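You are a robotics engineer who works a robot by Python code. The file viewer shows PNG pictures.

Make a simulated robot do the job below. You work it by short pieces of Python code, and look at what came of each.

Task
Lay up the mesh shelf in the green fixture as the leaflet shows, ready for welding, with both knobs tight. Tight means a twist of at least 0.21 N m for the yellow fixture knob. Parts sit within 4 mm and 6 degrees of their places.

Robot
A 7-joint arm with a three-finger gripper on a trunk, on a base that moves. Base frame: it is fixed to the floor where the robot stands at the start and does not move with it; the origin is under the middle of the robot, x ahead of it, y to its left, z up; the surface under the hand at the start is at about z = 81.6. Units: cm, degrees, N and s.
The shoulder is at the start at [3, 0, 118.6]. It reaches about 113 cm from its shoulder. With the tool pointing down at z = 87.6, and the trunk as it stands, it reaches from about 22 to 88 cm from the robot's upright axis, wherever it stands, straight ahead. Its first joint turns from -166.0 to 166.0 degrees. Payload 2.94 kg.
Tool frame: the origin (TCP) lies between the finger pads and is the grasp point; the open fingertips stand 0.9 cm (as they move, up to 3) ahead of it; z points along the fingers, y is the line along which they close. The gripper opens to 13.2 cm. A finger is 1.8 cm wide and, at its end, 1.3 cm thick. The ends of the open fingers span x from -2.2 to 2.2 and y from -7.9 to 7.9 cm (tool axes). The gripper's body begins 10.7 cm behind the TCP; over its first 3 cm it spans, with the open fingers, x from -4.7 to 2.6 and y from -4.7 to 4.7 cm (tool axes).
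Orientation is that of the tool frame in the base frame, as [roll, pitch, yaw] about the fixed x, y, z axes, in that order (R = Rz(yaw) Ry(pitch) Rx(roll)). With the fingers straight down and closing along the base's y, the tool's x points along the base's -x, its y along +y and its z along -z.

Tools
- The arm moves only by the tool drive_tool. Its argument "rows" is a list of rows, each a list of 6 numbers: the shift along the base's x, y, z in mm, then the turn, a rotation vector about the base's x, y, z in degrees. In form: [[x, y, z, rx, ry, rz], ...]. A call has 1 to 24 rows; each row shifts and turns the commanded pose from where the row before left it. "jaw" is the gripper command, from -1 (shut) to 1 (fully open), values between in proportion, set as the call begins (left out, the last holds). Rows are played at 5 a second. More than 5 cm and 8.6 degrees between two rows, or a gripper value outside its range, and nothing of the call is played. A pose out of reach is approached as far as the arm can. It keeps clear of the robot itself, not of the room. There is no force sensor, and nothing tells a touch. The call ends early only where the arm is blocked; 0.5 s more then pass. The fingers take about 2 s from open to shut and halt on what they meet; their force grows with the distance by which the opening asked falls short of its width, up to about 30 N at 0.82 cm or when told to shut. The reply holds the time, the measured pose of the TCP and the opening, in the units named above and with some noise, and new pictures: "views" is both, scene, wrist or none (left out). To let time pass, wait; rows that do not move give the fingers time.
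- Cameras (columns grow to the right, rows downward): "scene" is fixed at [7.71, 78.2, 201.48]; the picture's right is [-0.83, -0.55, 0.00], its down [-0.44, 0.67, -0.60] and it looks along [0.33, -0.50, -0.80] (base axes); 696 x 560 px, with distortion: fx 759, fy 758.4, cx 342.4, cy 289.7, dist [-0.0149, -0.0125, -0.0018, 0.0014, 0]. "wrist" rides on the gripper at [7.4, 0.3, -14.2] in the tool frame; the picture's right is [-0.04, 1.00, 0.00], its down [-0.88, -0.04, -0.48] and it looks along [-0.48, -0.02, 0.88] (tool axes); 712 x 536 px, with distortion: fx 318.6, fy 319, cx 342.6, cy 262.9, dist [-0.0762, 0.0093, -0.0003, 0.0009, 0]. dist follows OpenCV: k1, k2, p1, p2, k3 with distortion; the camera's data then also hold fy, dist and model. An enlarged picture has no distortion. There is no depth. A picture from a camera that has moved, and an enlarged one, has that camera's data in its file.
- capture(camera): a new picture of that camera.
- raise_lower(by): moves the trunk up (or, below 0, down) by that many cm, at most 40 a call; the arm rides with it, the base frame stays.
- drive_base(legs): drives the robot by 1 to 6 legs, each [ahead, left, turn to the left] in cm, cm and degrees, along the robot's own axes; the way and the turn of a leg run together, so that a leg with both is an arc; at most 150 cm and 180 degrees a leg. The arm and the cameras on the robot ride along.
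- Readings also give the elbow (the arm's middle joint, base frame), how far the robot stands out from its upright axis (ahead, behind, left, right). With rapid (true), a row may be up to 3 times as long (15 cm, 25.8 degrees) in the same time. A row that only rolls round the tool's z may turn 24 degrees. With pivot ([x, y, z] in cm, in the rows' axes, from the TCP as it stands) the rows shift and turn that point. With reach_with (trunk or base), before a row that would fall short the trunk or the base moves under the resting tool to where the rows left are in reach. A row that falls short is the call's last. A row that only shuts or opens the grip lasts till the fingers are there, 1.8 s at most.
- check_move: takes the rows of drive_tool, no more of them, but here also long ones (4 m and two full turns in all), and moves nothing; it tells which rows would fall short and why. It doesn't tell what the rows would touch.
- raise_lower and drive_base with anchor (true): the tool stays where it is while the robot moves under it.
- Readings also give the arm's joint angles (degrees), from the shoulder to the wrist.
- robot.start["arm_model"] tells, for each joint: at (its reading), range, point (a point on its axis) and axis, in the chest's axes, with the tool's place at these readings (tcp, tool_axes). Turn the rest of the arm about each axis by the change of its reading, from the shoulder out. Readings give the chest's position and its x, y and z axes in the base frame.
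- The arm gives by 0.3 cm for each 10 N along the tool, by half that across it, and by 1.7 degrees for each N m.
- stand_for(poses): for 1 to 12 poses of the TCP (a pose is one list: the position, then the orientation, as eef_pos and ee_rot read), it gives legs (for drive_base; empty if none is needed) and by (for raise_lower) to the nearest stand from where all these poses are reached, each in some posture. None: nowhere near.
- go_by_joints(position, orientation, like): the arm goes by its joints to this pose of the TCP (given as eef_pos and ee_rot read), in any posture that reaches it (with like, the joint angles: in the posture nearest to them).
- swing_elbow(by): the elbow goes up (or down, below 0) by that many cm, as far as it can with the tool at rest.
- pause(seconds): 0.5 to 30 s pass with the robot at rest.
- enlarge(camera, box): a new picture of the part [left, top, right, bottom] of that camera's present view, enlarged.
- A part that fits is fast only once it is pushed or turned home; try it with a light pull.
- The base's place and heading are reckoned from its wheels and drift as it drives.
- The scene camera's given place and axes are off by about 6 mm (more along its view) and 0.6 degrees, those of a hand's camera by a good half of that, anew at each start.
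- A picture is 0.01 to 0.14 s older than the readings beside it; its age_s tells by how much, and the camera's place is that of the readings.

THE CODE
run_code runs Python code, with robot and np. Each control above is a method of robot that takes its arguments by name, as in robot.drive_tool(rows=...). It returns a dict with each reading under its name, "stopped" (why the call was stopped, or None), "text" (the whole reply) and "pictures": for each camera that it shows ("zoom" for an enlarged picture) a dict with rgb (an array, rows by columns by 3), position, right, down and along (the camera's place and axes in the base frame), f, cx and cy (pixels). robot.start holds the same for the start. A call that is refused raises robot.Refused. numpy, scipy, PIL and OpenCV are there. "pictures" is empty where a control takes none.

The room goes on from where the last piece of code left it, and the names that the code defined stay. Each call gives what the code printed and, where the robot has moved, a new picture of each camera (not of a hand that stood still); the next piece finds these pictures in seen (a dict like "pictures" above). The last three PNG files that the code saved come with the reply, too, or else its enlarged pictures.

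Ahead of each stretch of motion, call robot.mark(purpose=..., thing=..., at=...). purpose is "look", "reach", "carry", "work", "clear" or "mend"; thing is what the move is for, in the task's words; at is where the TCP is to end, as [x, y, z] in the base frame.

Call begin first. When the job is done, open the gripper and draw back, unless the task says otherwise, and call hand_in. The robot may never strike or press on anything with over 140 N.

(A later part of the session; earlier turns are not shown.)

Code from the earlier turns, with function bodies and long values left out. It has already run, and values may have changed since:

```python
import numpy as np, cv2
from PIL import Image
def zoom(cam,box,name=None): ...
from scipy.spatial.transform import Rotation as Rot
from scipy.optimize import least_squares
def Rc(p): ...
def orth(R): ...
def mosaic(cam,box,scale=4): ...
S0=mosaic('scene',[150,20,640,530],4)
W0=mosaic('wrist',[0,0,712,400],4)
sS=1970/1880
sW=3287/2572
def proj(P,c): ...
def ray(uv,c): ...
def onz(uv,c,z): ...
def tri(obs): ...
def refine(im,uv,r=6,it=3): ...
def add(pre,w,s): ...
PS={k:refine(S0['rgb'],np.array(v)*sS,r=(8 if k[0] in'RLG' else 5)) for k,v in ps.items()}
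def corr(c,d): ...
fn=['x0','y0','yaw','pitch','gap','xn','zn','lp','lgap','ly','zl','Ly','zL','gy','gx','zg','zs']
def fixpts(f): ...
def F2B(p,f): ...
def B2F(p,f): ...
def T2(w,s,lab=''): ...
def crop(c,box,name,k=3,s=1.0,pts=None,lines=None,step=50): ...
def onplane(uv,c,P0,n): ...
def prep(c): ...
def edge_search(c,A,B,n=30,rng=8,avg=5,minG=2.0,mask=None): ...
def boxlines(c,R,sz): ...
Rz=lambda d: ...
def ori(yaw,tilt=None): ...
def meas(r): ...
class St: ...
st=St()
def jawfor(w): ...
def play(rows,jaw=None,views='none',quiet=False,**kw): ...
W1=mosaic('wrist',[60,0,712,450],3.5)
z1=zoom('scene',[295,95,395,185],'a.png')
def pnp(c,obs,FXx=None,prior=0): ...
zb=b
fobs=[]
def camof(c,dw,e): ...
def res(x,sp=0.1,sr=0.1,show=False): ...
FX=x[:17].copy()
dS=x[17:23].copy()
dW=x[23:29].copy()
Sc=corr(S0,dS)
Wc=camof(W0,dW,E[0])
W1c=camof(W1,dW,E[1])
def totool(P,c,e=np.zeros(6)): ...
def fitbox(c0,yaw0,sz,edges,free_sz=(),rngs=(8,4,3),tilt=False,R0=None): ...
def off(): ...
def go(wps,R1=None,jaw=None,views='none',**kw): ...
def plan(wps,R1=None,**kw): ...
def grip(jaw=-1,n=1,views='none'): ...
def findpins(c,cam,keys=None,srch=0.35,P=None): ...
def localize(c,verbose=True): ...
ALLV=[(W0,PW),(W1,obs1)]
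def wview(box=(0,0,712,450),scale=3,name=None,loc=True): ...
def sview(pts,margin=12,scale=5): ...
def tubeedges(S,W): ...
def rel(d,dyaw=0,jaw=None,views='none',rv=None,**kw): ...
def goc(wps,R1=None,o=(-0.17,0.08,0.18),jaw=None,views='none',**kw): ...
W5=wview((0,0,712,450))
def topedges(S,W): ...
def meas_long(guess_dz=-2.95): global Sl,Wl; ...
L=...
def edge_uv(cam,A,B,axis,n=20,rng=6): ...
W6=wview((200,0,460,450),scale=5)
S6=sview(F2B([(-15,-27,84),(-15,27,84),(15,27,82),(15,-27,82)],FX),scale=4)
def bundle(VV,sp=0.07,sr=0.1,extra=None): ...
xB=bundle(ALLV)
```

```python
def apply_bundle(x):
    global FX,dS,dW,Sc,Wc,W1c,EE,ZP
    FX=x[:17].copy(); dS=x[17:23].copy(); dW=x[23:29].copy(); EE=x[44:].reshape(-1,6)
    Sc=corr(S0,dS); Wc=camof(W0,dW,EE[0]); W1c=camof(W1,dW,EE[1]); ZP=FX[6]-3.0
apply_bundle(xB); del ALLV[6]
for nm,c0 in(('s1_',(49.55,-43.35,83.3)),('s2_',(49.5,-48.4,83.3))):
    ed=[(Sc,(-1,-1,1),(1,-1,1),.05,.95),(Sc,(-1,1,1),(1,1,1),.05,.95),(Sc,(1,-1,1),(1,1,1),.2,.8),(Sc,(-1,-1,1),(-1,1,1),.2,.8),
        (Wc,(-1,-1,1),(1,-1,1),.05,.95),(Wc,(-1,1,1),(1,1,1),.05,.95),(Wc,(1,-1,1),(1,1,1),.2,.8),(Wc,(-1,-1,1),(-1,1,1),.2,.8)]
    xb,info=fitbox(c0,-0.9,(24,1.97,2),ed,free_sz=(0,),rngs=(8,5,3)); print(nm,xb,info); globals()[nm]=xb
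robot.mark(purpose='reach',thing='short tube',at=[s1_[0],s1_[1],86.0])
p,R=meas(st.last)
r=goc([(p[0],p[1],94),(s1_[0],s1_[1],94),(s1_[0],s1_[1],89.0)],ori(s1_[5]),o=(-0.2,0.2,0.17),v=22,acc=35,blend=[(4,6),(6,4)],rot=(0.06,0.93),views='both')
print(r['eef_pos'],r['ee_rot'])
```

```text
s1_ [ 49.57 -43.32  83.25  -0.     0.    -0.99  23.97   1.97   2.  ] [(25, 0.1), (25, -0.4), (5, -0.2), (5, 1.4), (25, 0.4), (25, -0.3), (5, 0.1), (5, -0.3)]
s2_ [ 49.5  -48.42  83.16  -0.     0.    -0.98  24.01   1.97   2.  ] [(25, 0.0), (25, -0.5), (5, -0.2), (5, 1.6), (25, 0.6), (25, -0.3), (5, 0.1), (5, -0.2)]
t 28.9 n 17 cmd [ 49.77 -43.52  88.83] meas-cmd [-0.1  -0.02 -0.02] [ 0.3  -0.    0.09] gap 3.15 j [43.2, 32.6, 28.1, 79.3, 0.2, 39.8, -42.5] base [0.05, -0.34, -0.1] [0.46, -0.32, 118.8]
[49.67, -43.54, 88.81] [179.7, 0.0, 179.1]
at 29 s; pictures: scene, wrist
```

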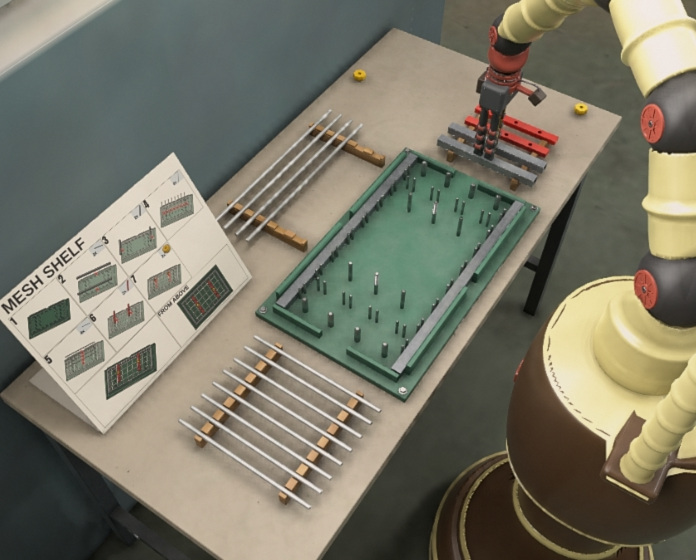

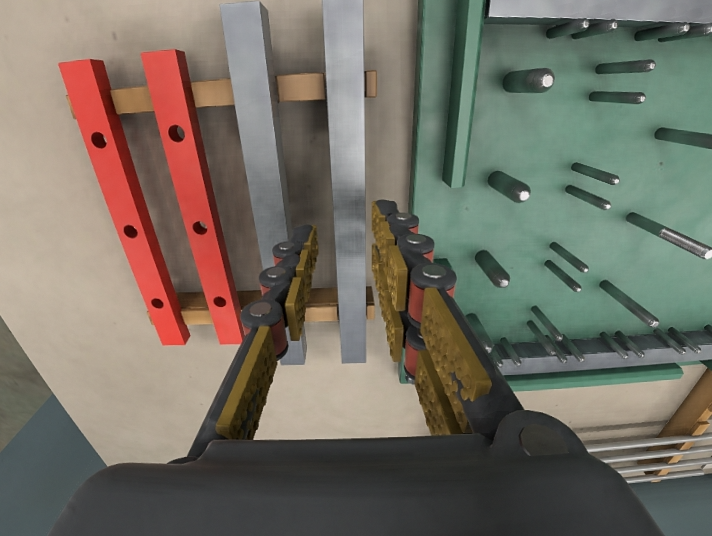

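```python
W7=wview((30,0,712,400))
for nm in('s1_','s2_'):
    xb=globals()[nm]
    ed=[(Sc,(-1,-1,1),(1,-1,1),.05,.95),(Sc,(-1,1,1),(1,1,1),.05,.95),(Sc,(1,-1,1),(1,1,1),.2,.8),(Sc,(-1,-1,1),(-1,1,1),.2,.8),
        (Wc,(-1,-1,1),(1,-1,1),.05,.95),(Wc,(-1,1,1),(1,1,1),.05,.95),(Wc,(1,-1,1),(1,1,1),.2,.8),(Wc,(-1,-1,1),(-1,1,1),.2,.8),
        (W7,(-1,-1,1),(1,-1,1),.05,.95 if nm=='s1_' else .45),(W7,(1,-1,1),(1,1,1),.2,.8)]+([(W7,(-1,1,1),(1,1,1),.05,.95)] if nm=='s1_' else [(W7,(-1,-1,1),(-1,1,1),.2,.8)])
    xb,info=fitbox(xb[:3],xb[5],(24,1.97,2),ed,free_sz=(0,),rngs=(8,5,3)); print(nm,xb,info); globals()[nm]=xb
for nm,c0 in(('b1_',(49.6,-53.4,82.9)),('b2_',(49.5,-58.4,82.9))):
    ed=[(c,(-1,-1,1),(1,-1,1),.05,.95) for c in(Sc,Wc,W7)]+[(c,(-1,1,1),(1,1,1),.05,.95) for c in(Sc,Wc,W7)]+[(c,(1,-1,1),(1,1,1),.2,.8) for c in(Sc,Wc,W7)]+[(c,(-1,-1,1),(-1,1,1),.2,.8) for c in(Sc,Wc,W7)]+[(c,(-1,1,-1),(1,1,-1),.3,.7) for c in(Sc,W7)]
    xb,info=fitbox(c0,-1,(20.6,2,1.2),ed,free_sz=(0,1,2),rngs=(14,8,4,3)); print(nm,xb,info); globals()[nm]=xb
L=sum([boxlines(b_[:3],Rz(b_[5]),b_[6:]) for b_ in(s1_,s2_,b1_,b2_)],[])
o=crop(W7,[0,0,1300,1300],'a.png',1,lines=L,step=100)
```

```text
pins 12 / 16 rms 0.6 tool err [-0.04  0.06 -0.05  0.16 -0.01  0.07]
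s1_ [ 49.52 -43.14  83.47  -0.     0.    -1.02  23.84   1.97   2.  ] [(25, -0.6), (25, -1.1), (5, 0.0), (5, 0.1), (25, 0.7), (25, 0.3), (5, 0.5), (5, -0.0), (25, -0.9), (5, -2.7), (25, 0.3)]
s2_ [ 49.5  -48.37  83.22  -0.    -0.    -0.98  23.97   1.97   2.  ] [(25, -0.1), (25, -0.6), (5, -0.3), (5, 1.1), (25, 0.6), (25, -0.2), (5, -0.0), (5, -0.6), (2, 1.4), (5, 0.2), (5, 0.1)]
b1_ [ 49.34 -53.02  83.75  -0.     0.    -1.15  20.51   1.96   0.03] [(25, -0.3), (25, 2.5), (25, -0.1), (25, -0.9), (25, 1.6), (25, -0.2), (5, -0.1), (5, 0.5), (5, -2.9), (5, -0.5), (5, -0.5), (5, 0.4), (12, -0.6), (12, 0.3)]
b2_ [ 49.24 -57.91  83.23  -0.     0.    -1.17  20.48   1.95   1.17] [(25, -0.1), (25, 2.9), (25, -0.2), (25, -0.5), (25, 2.9), (25, -0.1), (5, -0.1), (5, 0.5), (5, -3.1), (5, -0.7), (5, -0.7), (5, 0.4), (12, -0.3), (12, 0.1)]
at 29 s; pictures: a.png
```

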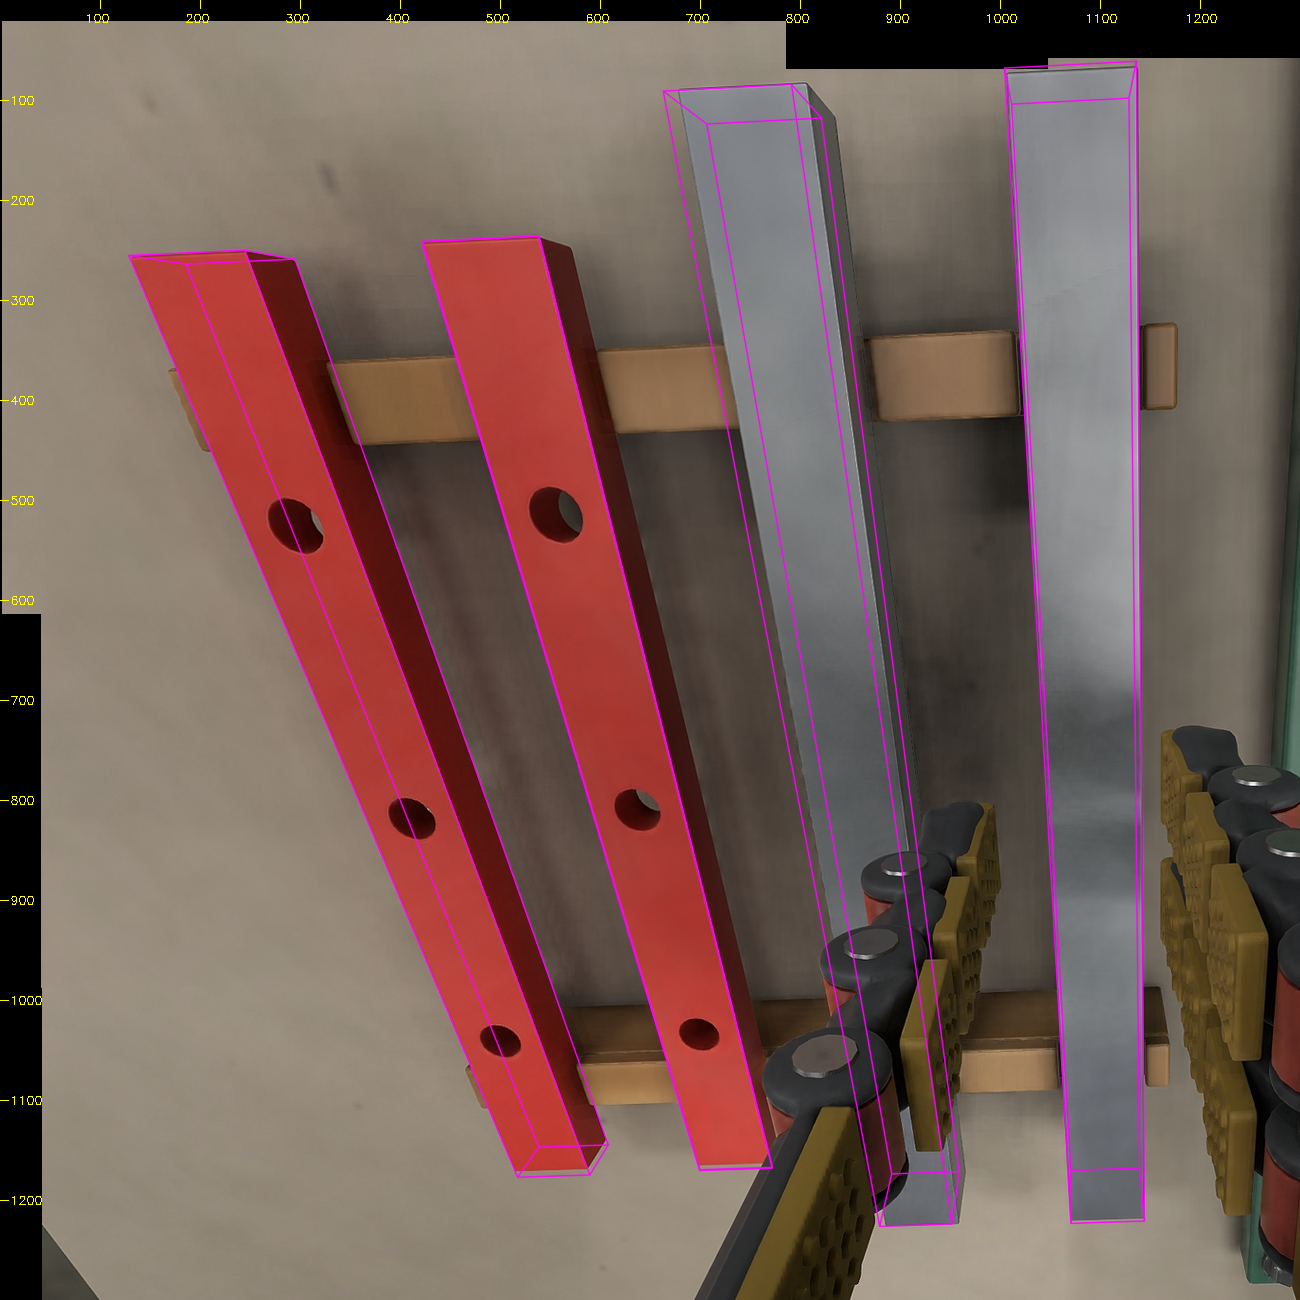

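```python
r=rel([(-0.1,0.42,-1.0),(-0.1,0.42,-2.68)],rv=[-0.35,0,-0.2],v=7,acc=20,rot=(0,.5),blend=0.7)
r=grip(-1,1,'both'); print(r['eef_pos'],r['ee_rot'])
```

```text
t 30.2 n 4 cmd [ 49.67 -43.1   86.15] meas-cmd [-0.09  0.07  0.25] [-0.15  0.11  0.29] gap 3.15 j [42.7, 33.9, 29.3, 79.3, -0.7, 37.0, -41.2] base [0.05, -0.34, -0.1] [0.47, -0.33, 118.8]
t 31.2 n 1 cmd [ 49.67 -43.1   86.15] meas-cmd [-0.04  0.06  0.26] [-0.15  0.21  0.29] gap 1.99 j [42.7, 34.0, 29.3, 79.2, -0.8, 37.2, -41.2] base [0.05, -0.34, -0.1] [0.47, -0.32, 118.8]
[49.63, -43.04, 86.41] [-179.5, -0.2, 179.1]
at 31 s; pictures: scene, wrist
```

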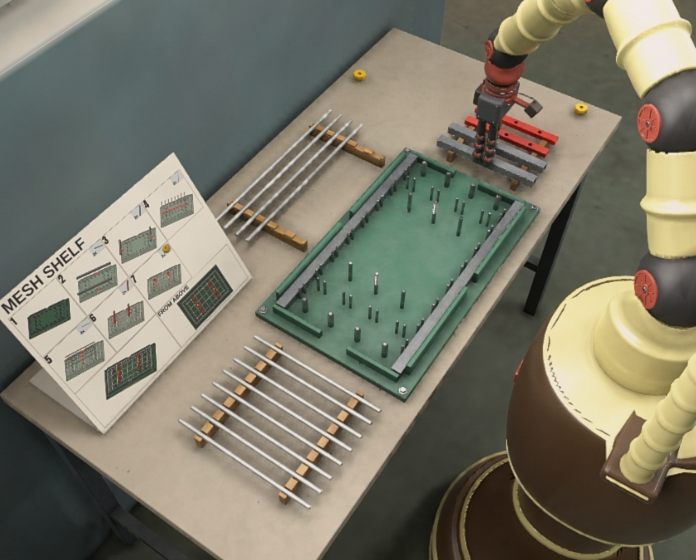

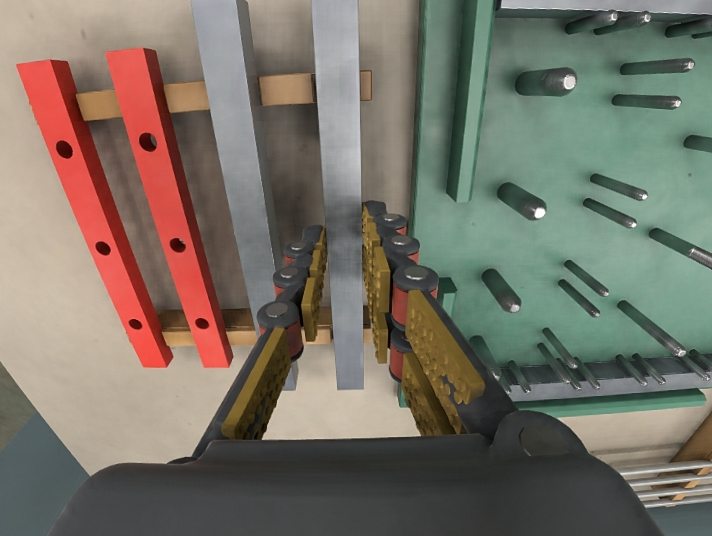

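```python
tg=F2B([-0.1,24.05,89.6],FX); print(tg)
robot.mark(purpose='carry',thing='short tube',at=[tg[0],tg[1],85.7])
p,R=meas(st.last)
r=goc([(p[0],p[1],95),(tg[0],tg[1],95),tg],ori(FX[2]-0.2,[0,1.5,0]),o=(-0.15,0.0,0.17),v=23,acc=30,blend=[(6,7),(7,4.5)],vend=8,dend=2,rot=(.15,.9),views='both')
print(r['eef_pos'],r['ee_rot'])
def shortedges(S,W):
    return [(S,(-1,-1,1),(1,-1,1),.02,.25),(S,(-1,-1,1),(1,-1,1),.72,.98),(S,(-1,1,1),(1,1,1),.02,.3),(S,(-1,1,1),(1,1,1),.7,.98),(S,(1,-1,1),(1,1,1),.2,.8),(S,(-1,-1,1),(-1,1,1),.2,.8),
            (W,(-1,-1,1),(1,-1,1),.1,.45),(W,(-1,1,1),(1,1,1),.1,.38),(W,(-1,-1,1),(1,-1,1),.75,.98),(W,(-1,1,1),(1,1,1),.85,.98),(W,(1,-1,1),(1,1,1),.2,.8)]
def fitpart(x0,edges,sig,rngs=(8,5,3)):
    """x0 = centre, roll,pitch,yaw, size; sig = prior sigmas"""
    x=np.array(x0,float); xi=x.copy(); sig=np.array(sig,float)
    def V(x,s): return x[:3]+Rot.from_euler('xyz',x[3:6],degrees=True).apply(np.array(s)*x[6:9]/2)
    for rg in rngs:
        M=[]
        for cam,a,b,t0,t1 in edges:
            A,B=V(x,a),V(x,b); n=int(np.clip(np.linalg.norm(B-A)*(t1-t0)*1.5,6,20))
            pts=edge_search(cam,A+(B-A)*t0,A+(B-A)*t1,n=n,rng=rg,avg=4)
            M.append(np.array([p[1] for p in pts]).reshape(-1,2))
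        def f(x,sep=False):
            r=[]
            for (cam,a,b,t0,t1),U in zip(edges,M):
                A,B=V(x,a),V(x,b); pa,pb=proj([A+(B-A)*t0,A+(B-A)*t1],cam); d=(pb-pa)/np.linalg.norm(pb-pa)
                r.append((U-pa)@np.array([-d[1],d[0]]))
            return r if sep else np.concatenate(r)
        def g(x):
            r=f(x); return np.r_[np.sign(r)*np.sqrt(np.log1p(r*r)),(x-xi)/sig]
        x=least_squares(g,x).x
    return x,[(len(r),round(float(np.median(r)),1) if len(r) else None) for r in f(x,True)]
def show(xb,cam,name,k=1.0,box=None):
    L=boxlines(xb[:3],Rot.from_euler('xyz',xb[3:6],degrees=True).as_matrix(),xb[6:]); crop(cam,box or [0,0,4000,4000],name,k,lines=L,step=100)
Wl=wview((0,0,460,450)); Sl=sview(F2B([(-15,22,88),(-15,27,82),(15,27,82),(15,22,88)],FX),scale=6)
p,R=meas(st.last)
xb,info=fitpart(np.r_[p+Wl['e'][:3]+[-.15,0,-3.0],0,1.6,-1.04,23.8,1.97,2],shortedges(Sl,Wl),[.3,.3,.3,.2,.5,.5,.1,.01,.01]); print(xb,info); print('fix',B2F(xb[:3],FX),'yaw',xb[5]-FX[2])
show(xb,Sl,'a.png'); show(xb,Wl,'b.png',0.9)
```

```text
[51.48 13.38 89.6 ]
t 36.2 n 19 cmd [51.63 13.38 89.43] meas-cmd [-0.16 -0.23  0.27] [ 0.03 -0.1  -0.26] gap 1.99 j [-15.0, 16.2, 36.1, 98.3, 0.9, 30.4, 15.6] base [0.05, -0.34, -0.1] [0.48, 0.21, 118.8]
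[51.47, 13.15, 89.7] [180.0, -1.4, 178.5]
pins 17 / 17 rms 0.91 tool err [ 0.18  0.08 -0.12  0.07 -0.14  0.1 ]
[51.49 13.39 86.62  0.01  1.32 -1.46 23.89  1.96  2.  ] [(8, 0.0), (9, 0.1), (10, 0.1), (10, 0.1), (6, 3.4), (6, -0.0), (12, -0.5), (10, 0.3), (8, 0.4), (6, -0.3), (6, -0.3)]
fix [-0.09 24.06 86.62] yaw -0.41506442130469234
at 36 s; pictures: scene, wrist, a.png, b.png
```

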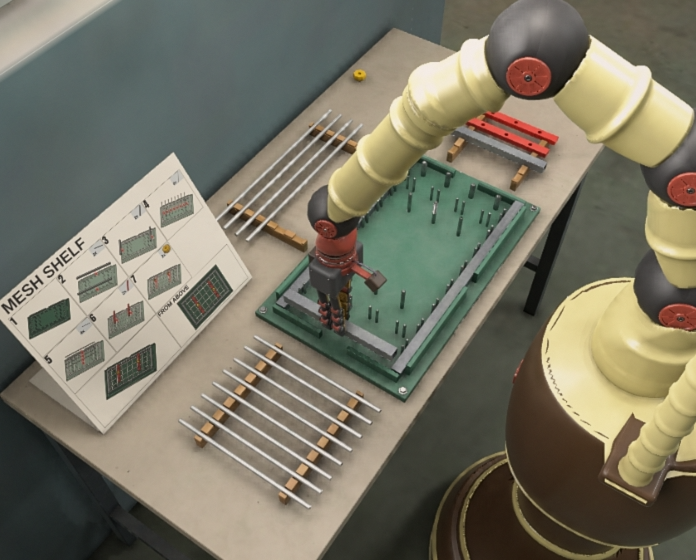

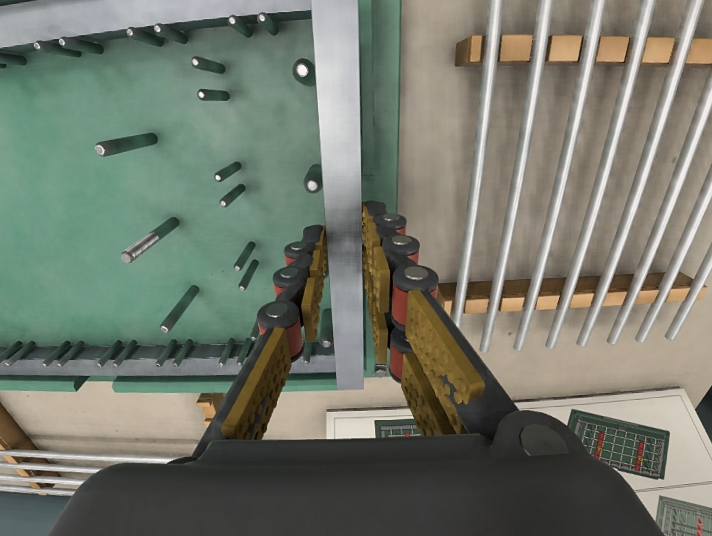

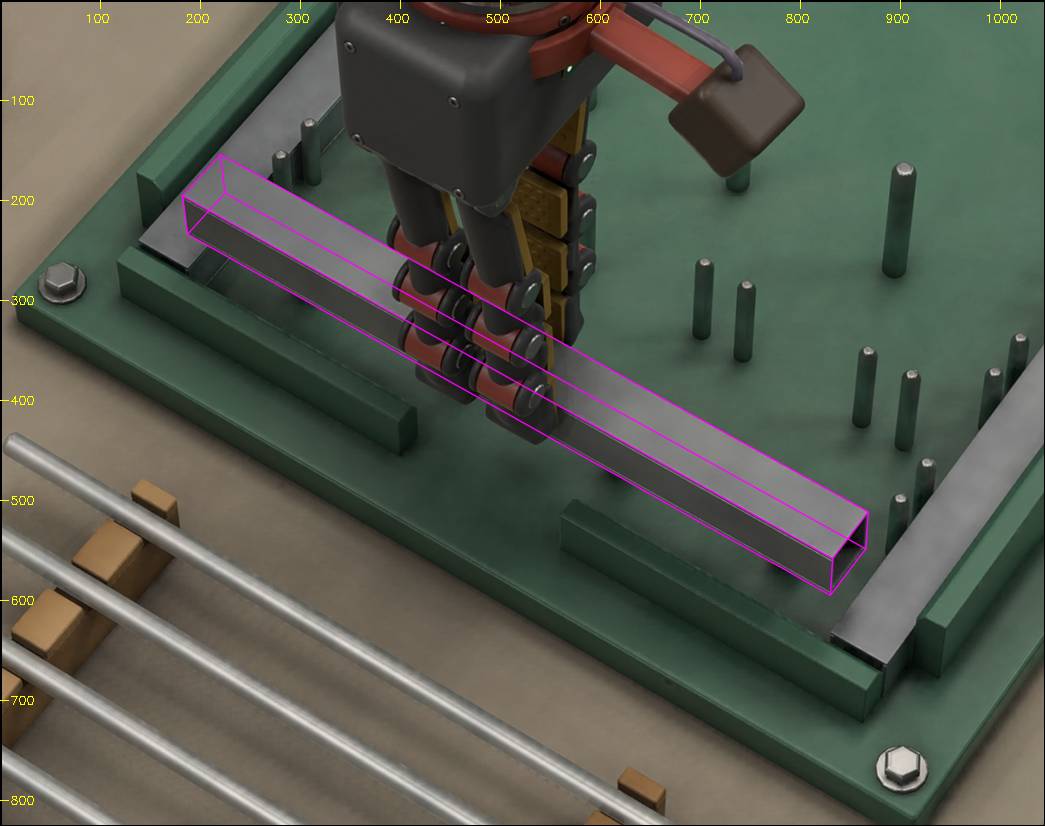

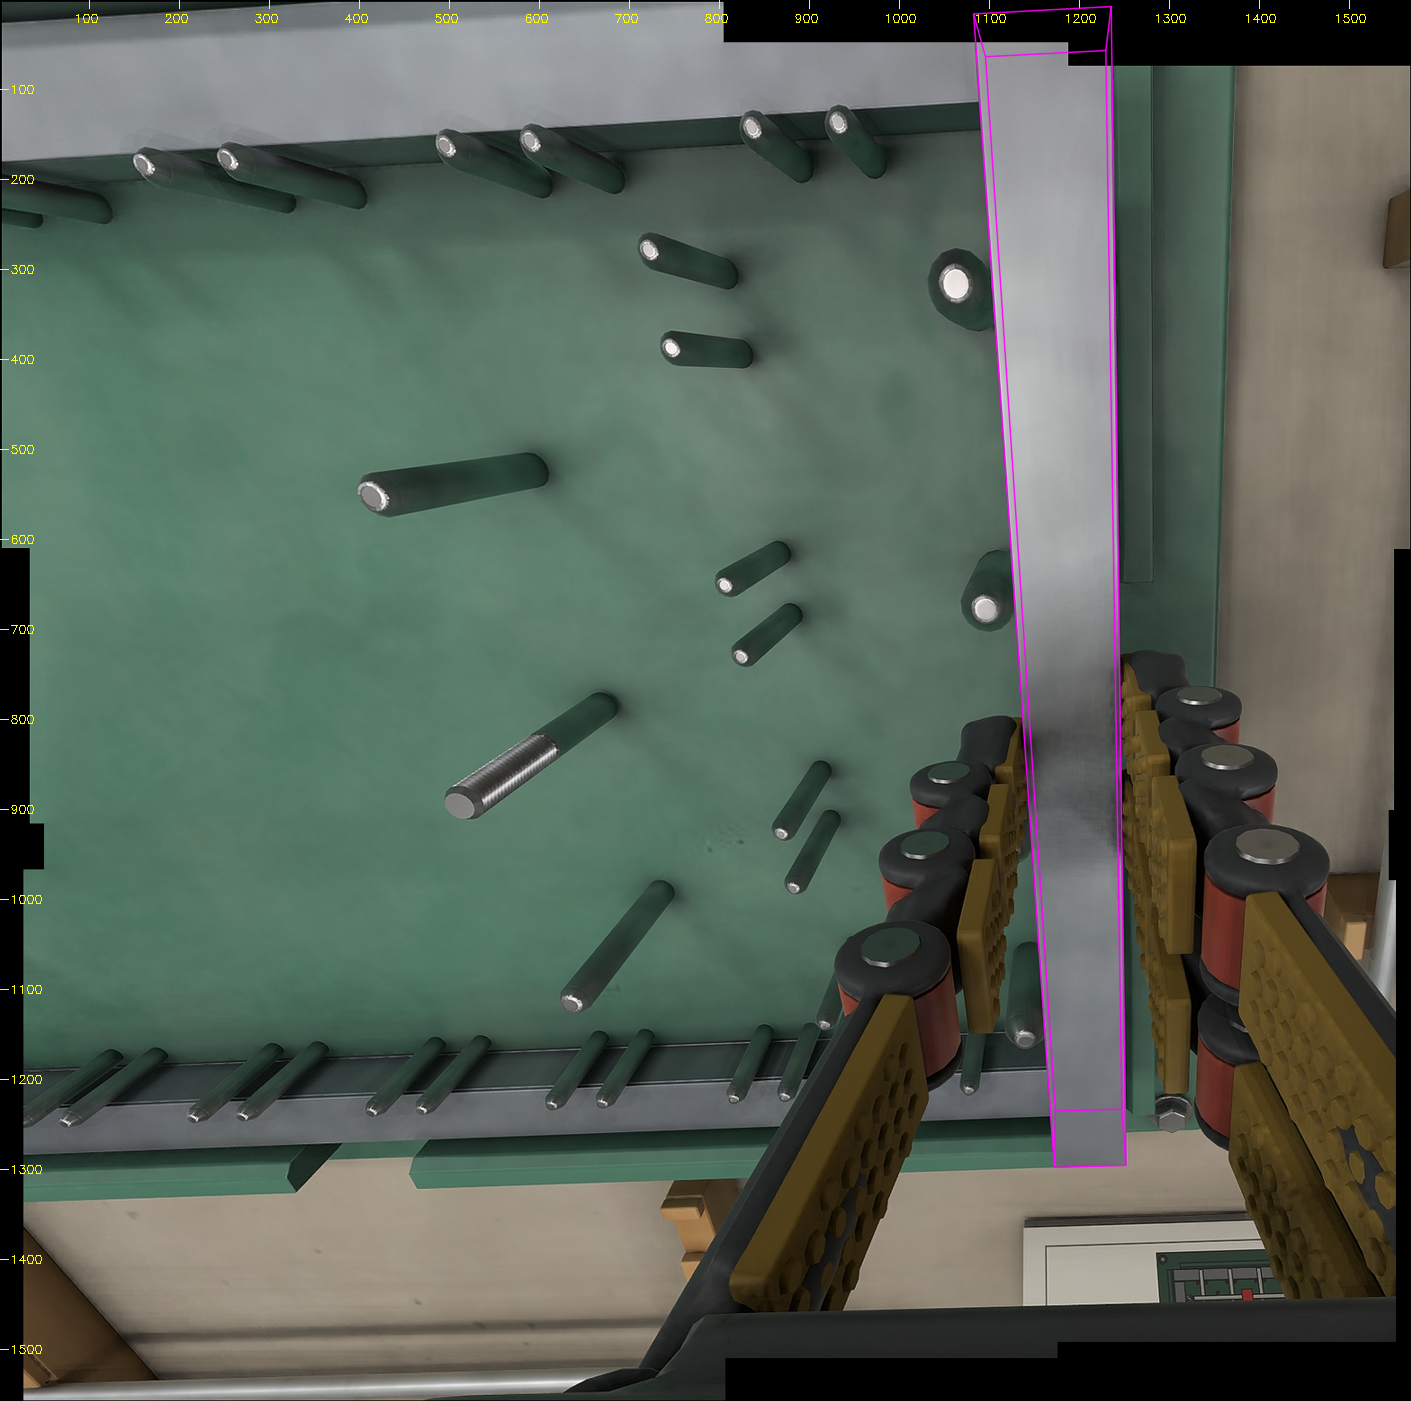

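```python
for cam,nm,u,v0,v1 in[(Wl,'near in',-12.05,15,22.5),(Wl,'far in',11.9,10,21),(Sl,'near in',-12.05,22,24.8),(Sl,'far in',11.9,23.8,24.9)]:
    q=edge_uv(cam,(u,v0,ZP+2),(u,v1,ZP+2),0,rng=6); print(nm,v0,v1,np.percentile(q[:,0],[25,50,75]) if len(q) else None)
W8=wview((100,0,712,400))
r=rel([(-0.17,-0.05,-0.6),(-0.17,-0.05,-1.97),(0.27,-0.05,-1.97)],rv=[0,0.7,0.4],v=3,acc=10,rot=(0,.3),blend=[0.3,0.1],vend=1,dend=0.5,views='both')
print(r['eef_pos'],r['ee_rot'])
def meas_short(sv,guess):
    global Wl,Sl
    Wl=wview((0,0,460,450)); Sl=sview(F2B([(-15,22*sv,88),(-15,27*sv,82),(15,27*sv,82),(15,22*sv,88)],FX),scale=6)
    xb,info=fitpart(guess,shortedges(Sl,Wl) if sv>0 else shortedges2(Sl,Wl),[.3,.3,.3,.2,.5,.5,.03,.01,.01]); print(xb,info); print('fix',B2F(xb[:3],FX),'yaw',xb[5]-FX[2])
    show(xb,Sl,'a.png',1.5); return xb
xb=meas_short(1,np.r_[F2B([0.1,24.0,84.7],FX),0,2,-1.04,23.87,1.97,2])
```

```text
near in 15 22.5 [-12.01 -12.01 -12.01]
far in 10 21 [11.85 11.87 11.87]
near in 22 24.8 [-12.1 -12.1 -12.1]
far in 23.8 24.9 [11.87 11.87 11.87]
pins 13 / 13 rms 0.95 tool err [ 0.19  0.08 -0.13 -0.01 -0.02  0.06]
t 37.8 n 7 cmd [51.9  13.33 87.46] meas-cmd [-0.27  0.01  0.09] [0.05 0.1  0.14] gap 1.99 j [-15.0, 18.8, 36.7, 96.7, 1.1, 29.8, 14.8] base [0.05, -0.34, -0.1] [0.48, 0.21, 118.81]
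[51.63, 13.34, 87.55] [-180.0, -2.3, 179.3]
pins 14 / 14 rms 0.87 tool err [ 0.09  0.09 -0.07  0.03 -0.01  0.12]
[51.61 13.39 84.63 -0.02  1.94 -0.87 23.88  1.96  2.  ] [(8, 0.1), (9, -0.0), (10, 0.1), (10, -0.3), (4, -0.3), (6, -0.1), (12, -0.4), (10, 0.3), (8, 0.5), (6, 0.1), (6, 0.9)]
fix [ 0.03 24.06 84.63] yaw 0.1734364765949572
at 38 s; pictures: scene, wrist, a.png
```

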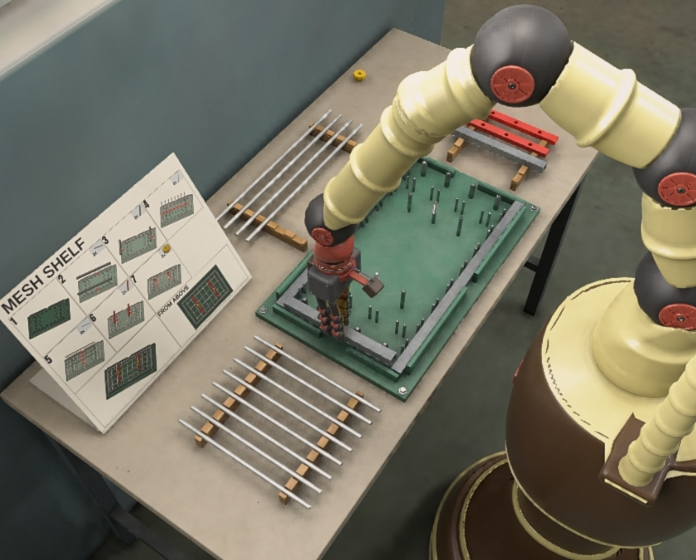

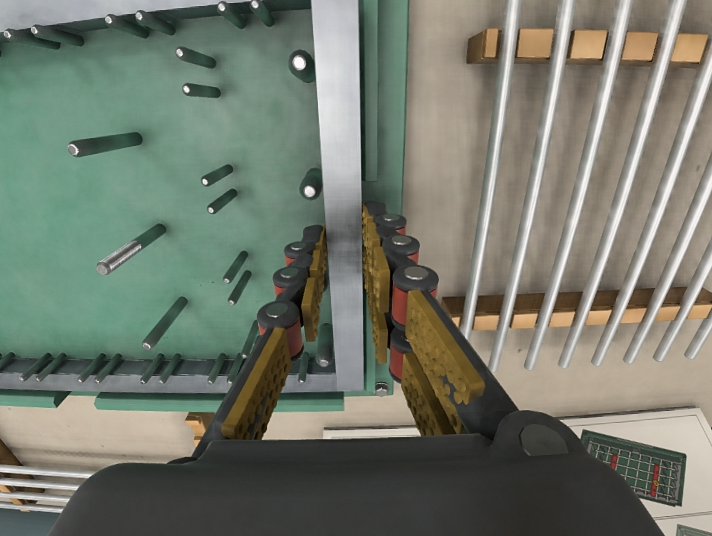

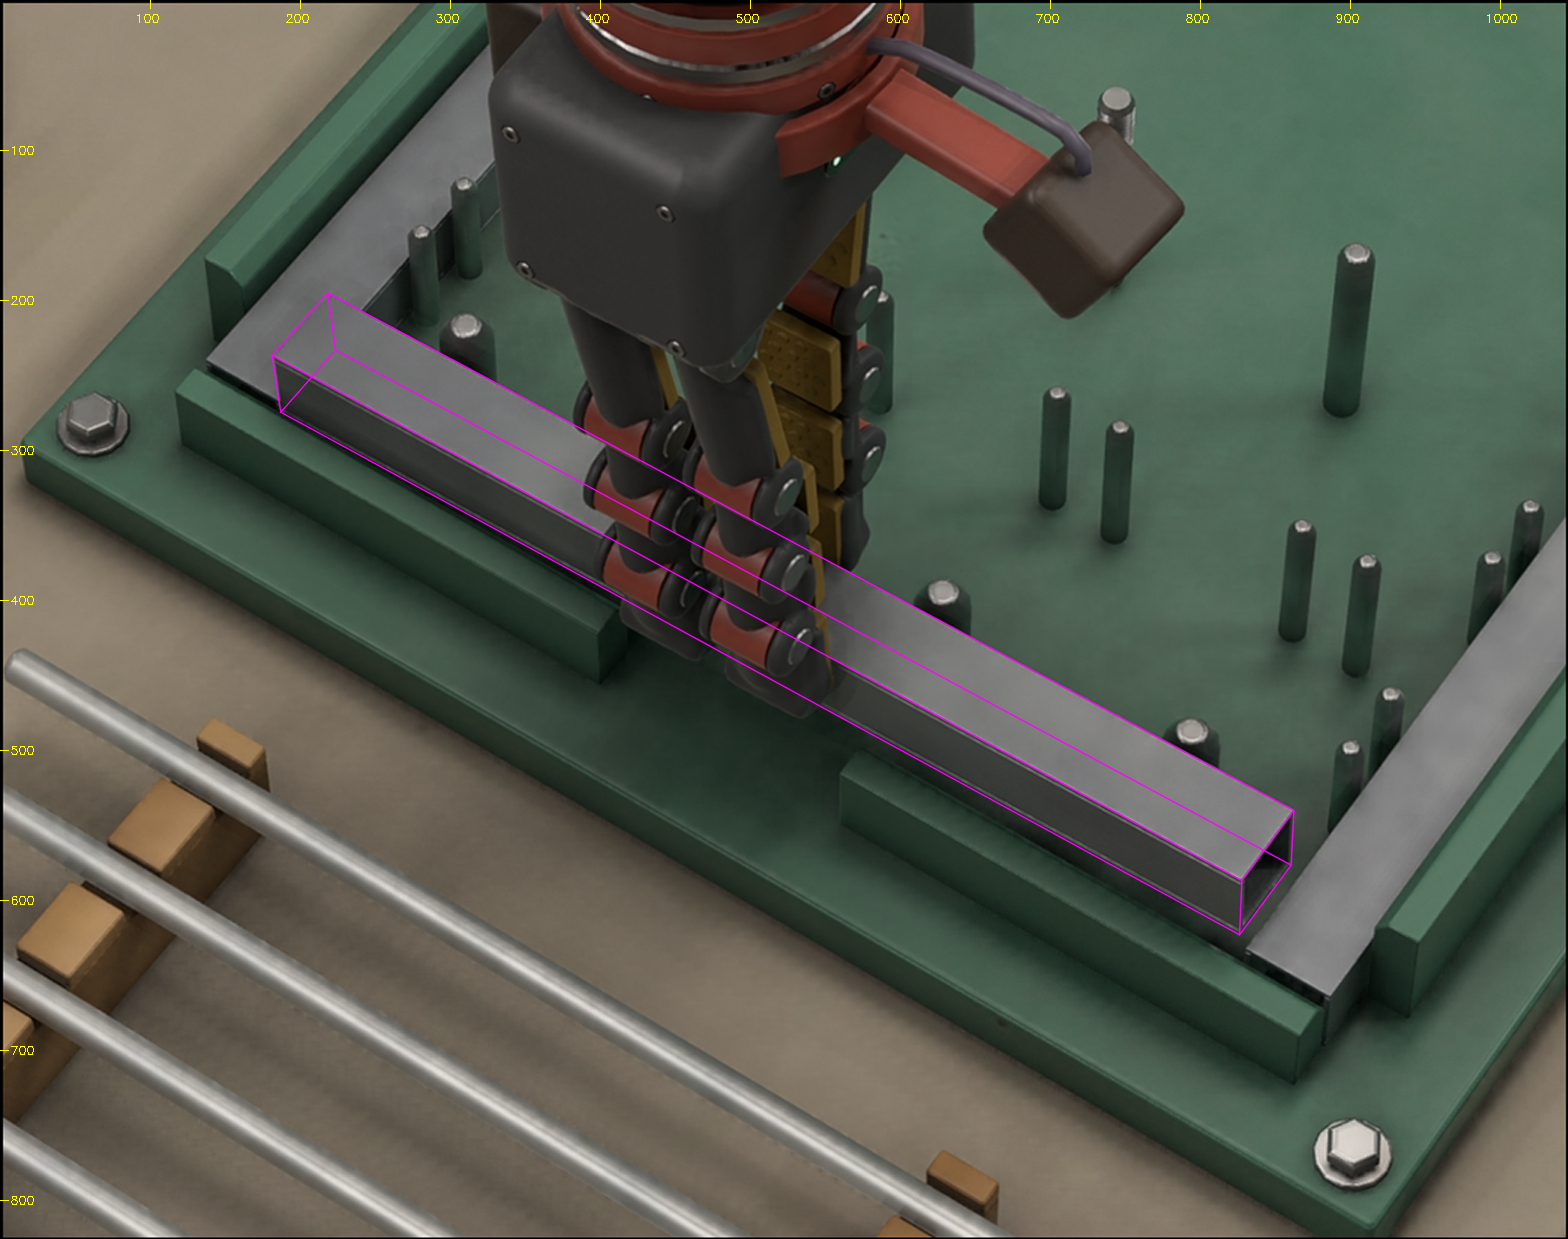

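```python
r=rel([(-0.02,-0.03,-2.02)],rv=[0,-2.0,-0.1],v=3,acc=10,rot=(0,.55),views='both')
print(r['eef_pos'],r['ee_rot'])
xb=meas_short(1,np.r_[F2B([0.08,24.03,82.65],FX),0,0,-1.0,23.87,1.97,2])
```

```text
t 39.2 n 5 cmd [51.88 13.3  85.44] meas-cmd [-0.23 -0.11  0.16] [-0.08  0.2   0.14] gap 1.99 j [-15.0, 19.7, 38.3, 96.7, 0.4, 25.4, 15.5] base [0.05, -0.34, -0.1] [0.45, 0.23, 118.8]
[51.65, 13.19, 85.6] [-179.9, -0.4, 179.2]
pins 10 / 11 rms 0.77 tool err [ 0.08  0.03 -0.05 -0.08 -0.12  0.23]
[51.72 13.32 82.61 -0.01  0.08 -0.86 23.86  1.96  2.  ] [(8, 0.1), (9, 0.4), (10, -0.0), (10, 0.2), (6, 0.3), (6, 0.1), (12, -0.4), (10, 0.6), (8, 0.1), (6, -0.5), (6, -0.6)]
fix [ 0.14 23.99 82.61] yaw 0.18727665486247236
at 39 s; pictures: scene, wrist, a.png
```

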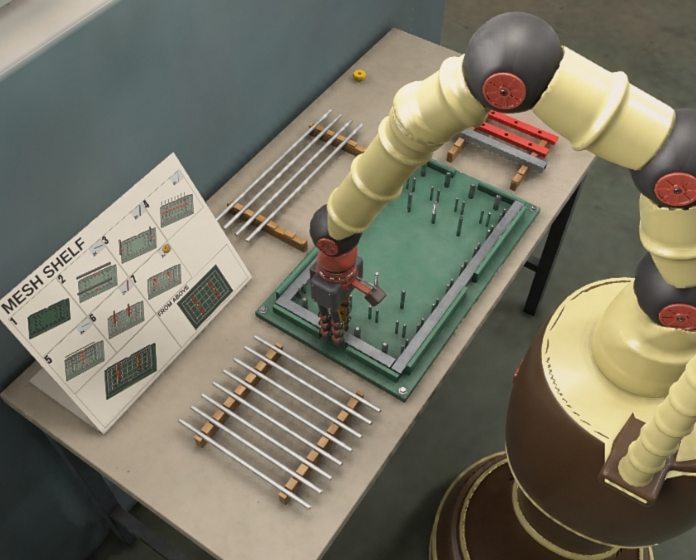

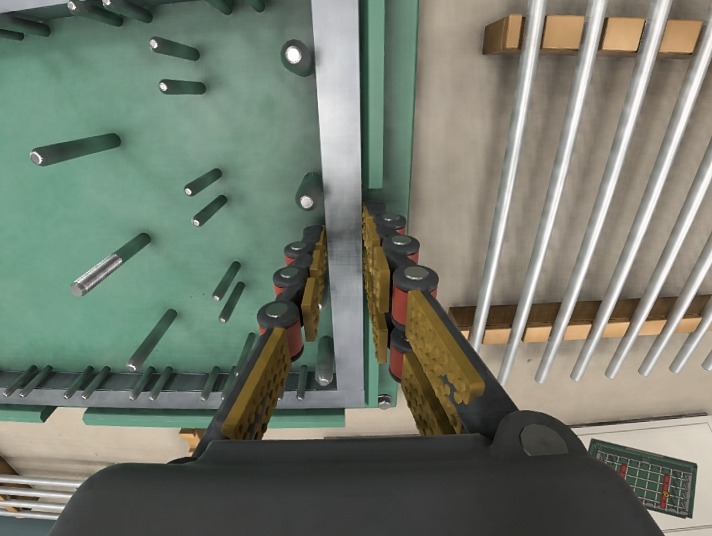

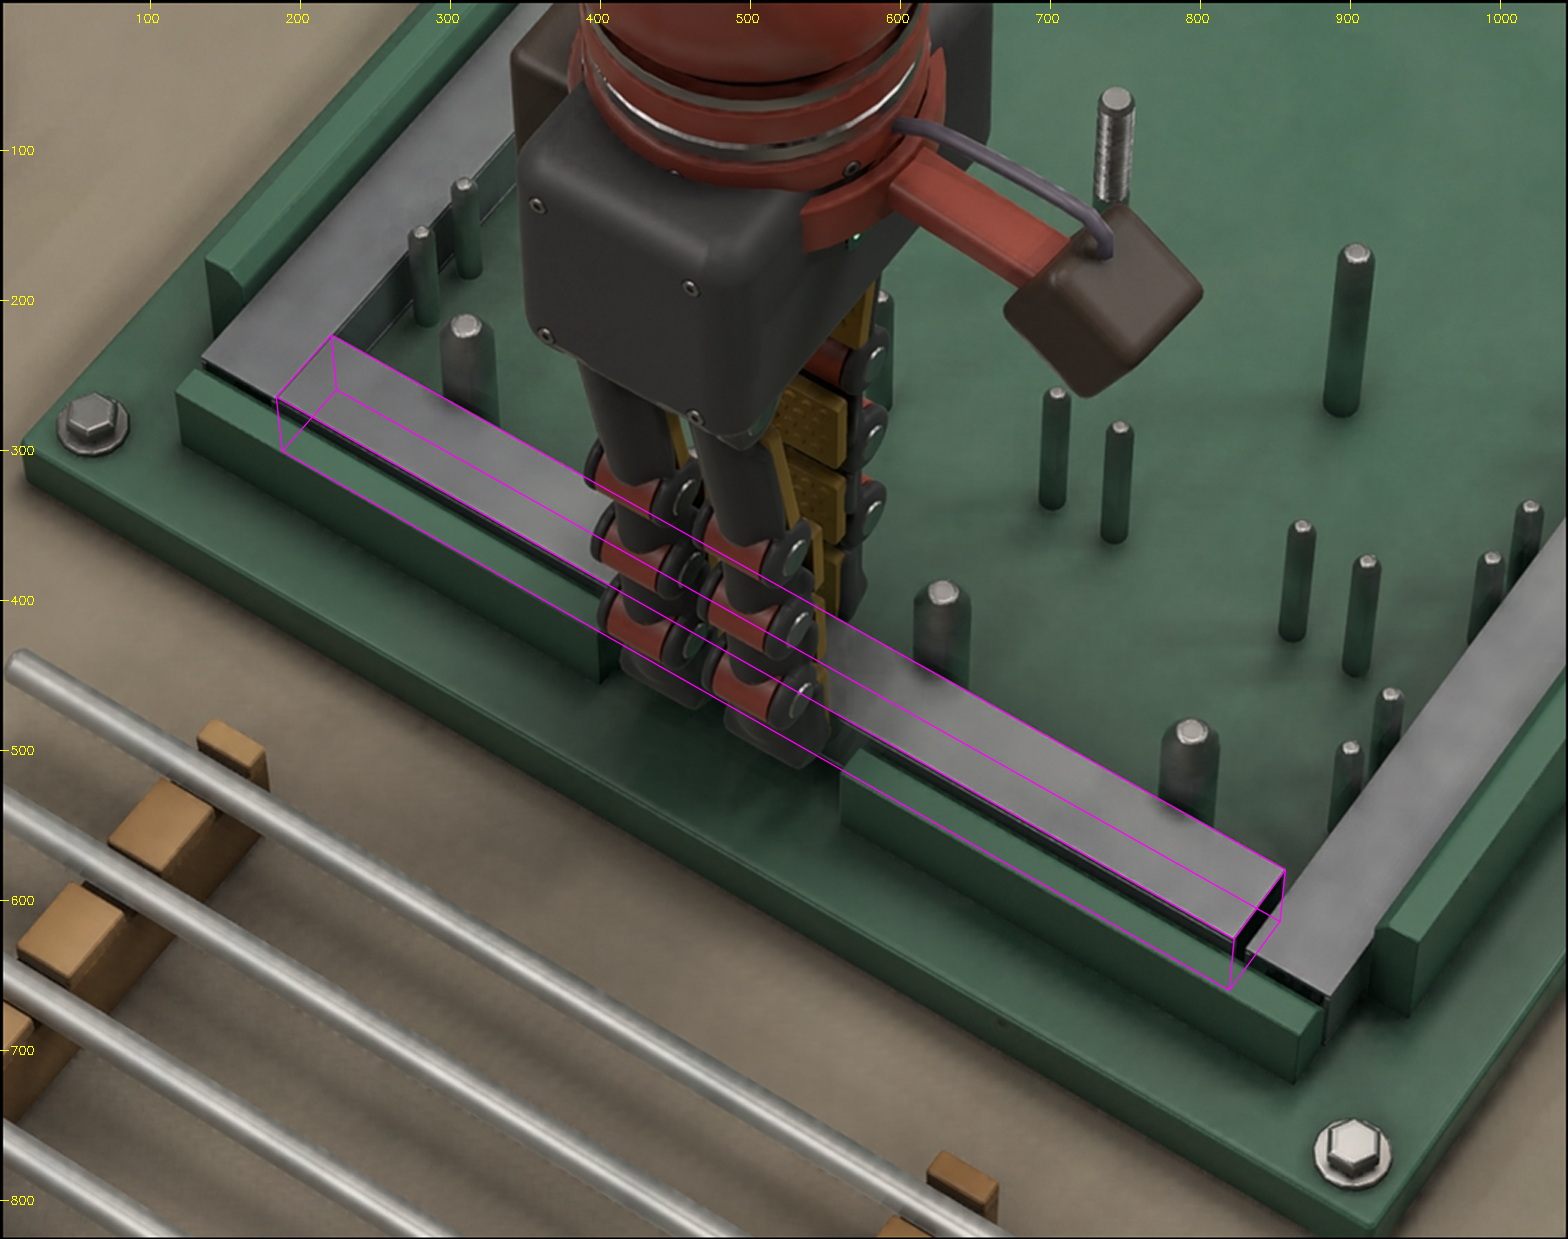

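```python
ed=[(W7,(-1,-1,1),(1,-1,1),.05,.5),(W7,(-1,1,1),(1,1,1),.05,.5),(W7,(1,-1,1),(1,1,1),.2,.8),(W7,(-1,-1,1),(-1,1,1),.2,.8),(Sc,(-1,-1,1),(1,-1,1),.05,.95),(Sc,(-1,1,1),(1,1,1),.05,.95),(Sc,(1,-1,1),(1,1,1),.2,.8),(Sc,(-1,-1,1),(-1,1,1),.2,.8)]
s2_,info=fitpart([49.45,-48.13,83.42,0,0,-1,23.85,1.97,2],ed,[.3,.3,.1,.01,.01,.5,.05,.01,.01]); print(s2_,info)
robot.mark(purpose='clear',thing='short tube',at=[51.6,13.2,92])
r=grip(jawfor(3.2))
robot.mark(purpose='reach',thing='short tube',at=[s2_[0],s2_[1],86.2])
p,R=meas(st.last)
r=goc([(p[0]+.08,p[1]+.1,95),(s2_[0],s2_[1],95),(s2_[0],s2_[1],88.8)],None,rv=[0,0,-180.3],o=(-0.1,0.0,0.05),v=23,acc=35,w=41,blend=[(4,6),(6,4)],rot=(0.06,0.96),views='both')
print(r['eef_pos'],r['ee_rot'])
W9=wview((0,0,520,420))
ed=[(W9,(-1,-1,1),(1,-1,1),.05,.95),(W9,(-1,1,1),(1,1,1),.05,.95),(W9,(-1,-1,1),(-1,1,1),.2,.8)]
xb,info=fitpart(s2_,ed,[.3,.3,.02,.01,.01,.5,.01,.01,.01],rngs=(12,6,3)); print(xb,info, 'true tcp',W9['tcp']+W9['e'][:3]); show(xb,W9,'a.png',0.7)
```

```text
[ 49.44 -48.12  83.4   -0.     0.    -1.11  23.78   1.96   2.  ] [(16, -0.2), (16, 0.1), (6, -0.7), (6, 0.1), (20, 0.6), (20, 0.0), (6, 0.7), (6, -0.6)]
t 40.1 n 1 cmd [51.88 13.3  85.44] meas-cmd [-0.22 -0.09  0.18] [-0.18  0.2   0.14] gap 3.15 j [-15.2, 19.7, 38.3, 96.7, 0.0, 25.4, 16.0] base [0.05, -0.34, -0.1] [0.47, 0.22, 118.81]
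t 47.9 n 28 cmd [ 49.54 -48.12  88.75] meas-cmd [-0.11  0.03  0.08] [-0.11  0.    0.24] gap 3.15 j [46.2, 35.8, 27.4, 73.8, 0.3, 42.7, 134.6] base [0.05, -0.34, -0.1] [0.53, -0.44, 118.75]
[49.43, -48.09, 88.83] [179.9, -0.2, -1.0]
pins 7 / 11 rms 0.9 tool err [ 0.21  0.   -0.08 -0.04  0.04 -0.01]
[ 49.44 -48.05  83.4   -0.     0.    -1.08  23.78   1.96   2.  ] [(20, -0.1), (20, 0.2), (6, 0.0)] true tcp [ 49.64 -48.09  88.75]
at 48 s; pictures: scene, wrist, a.png
```

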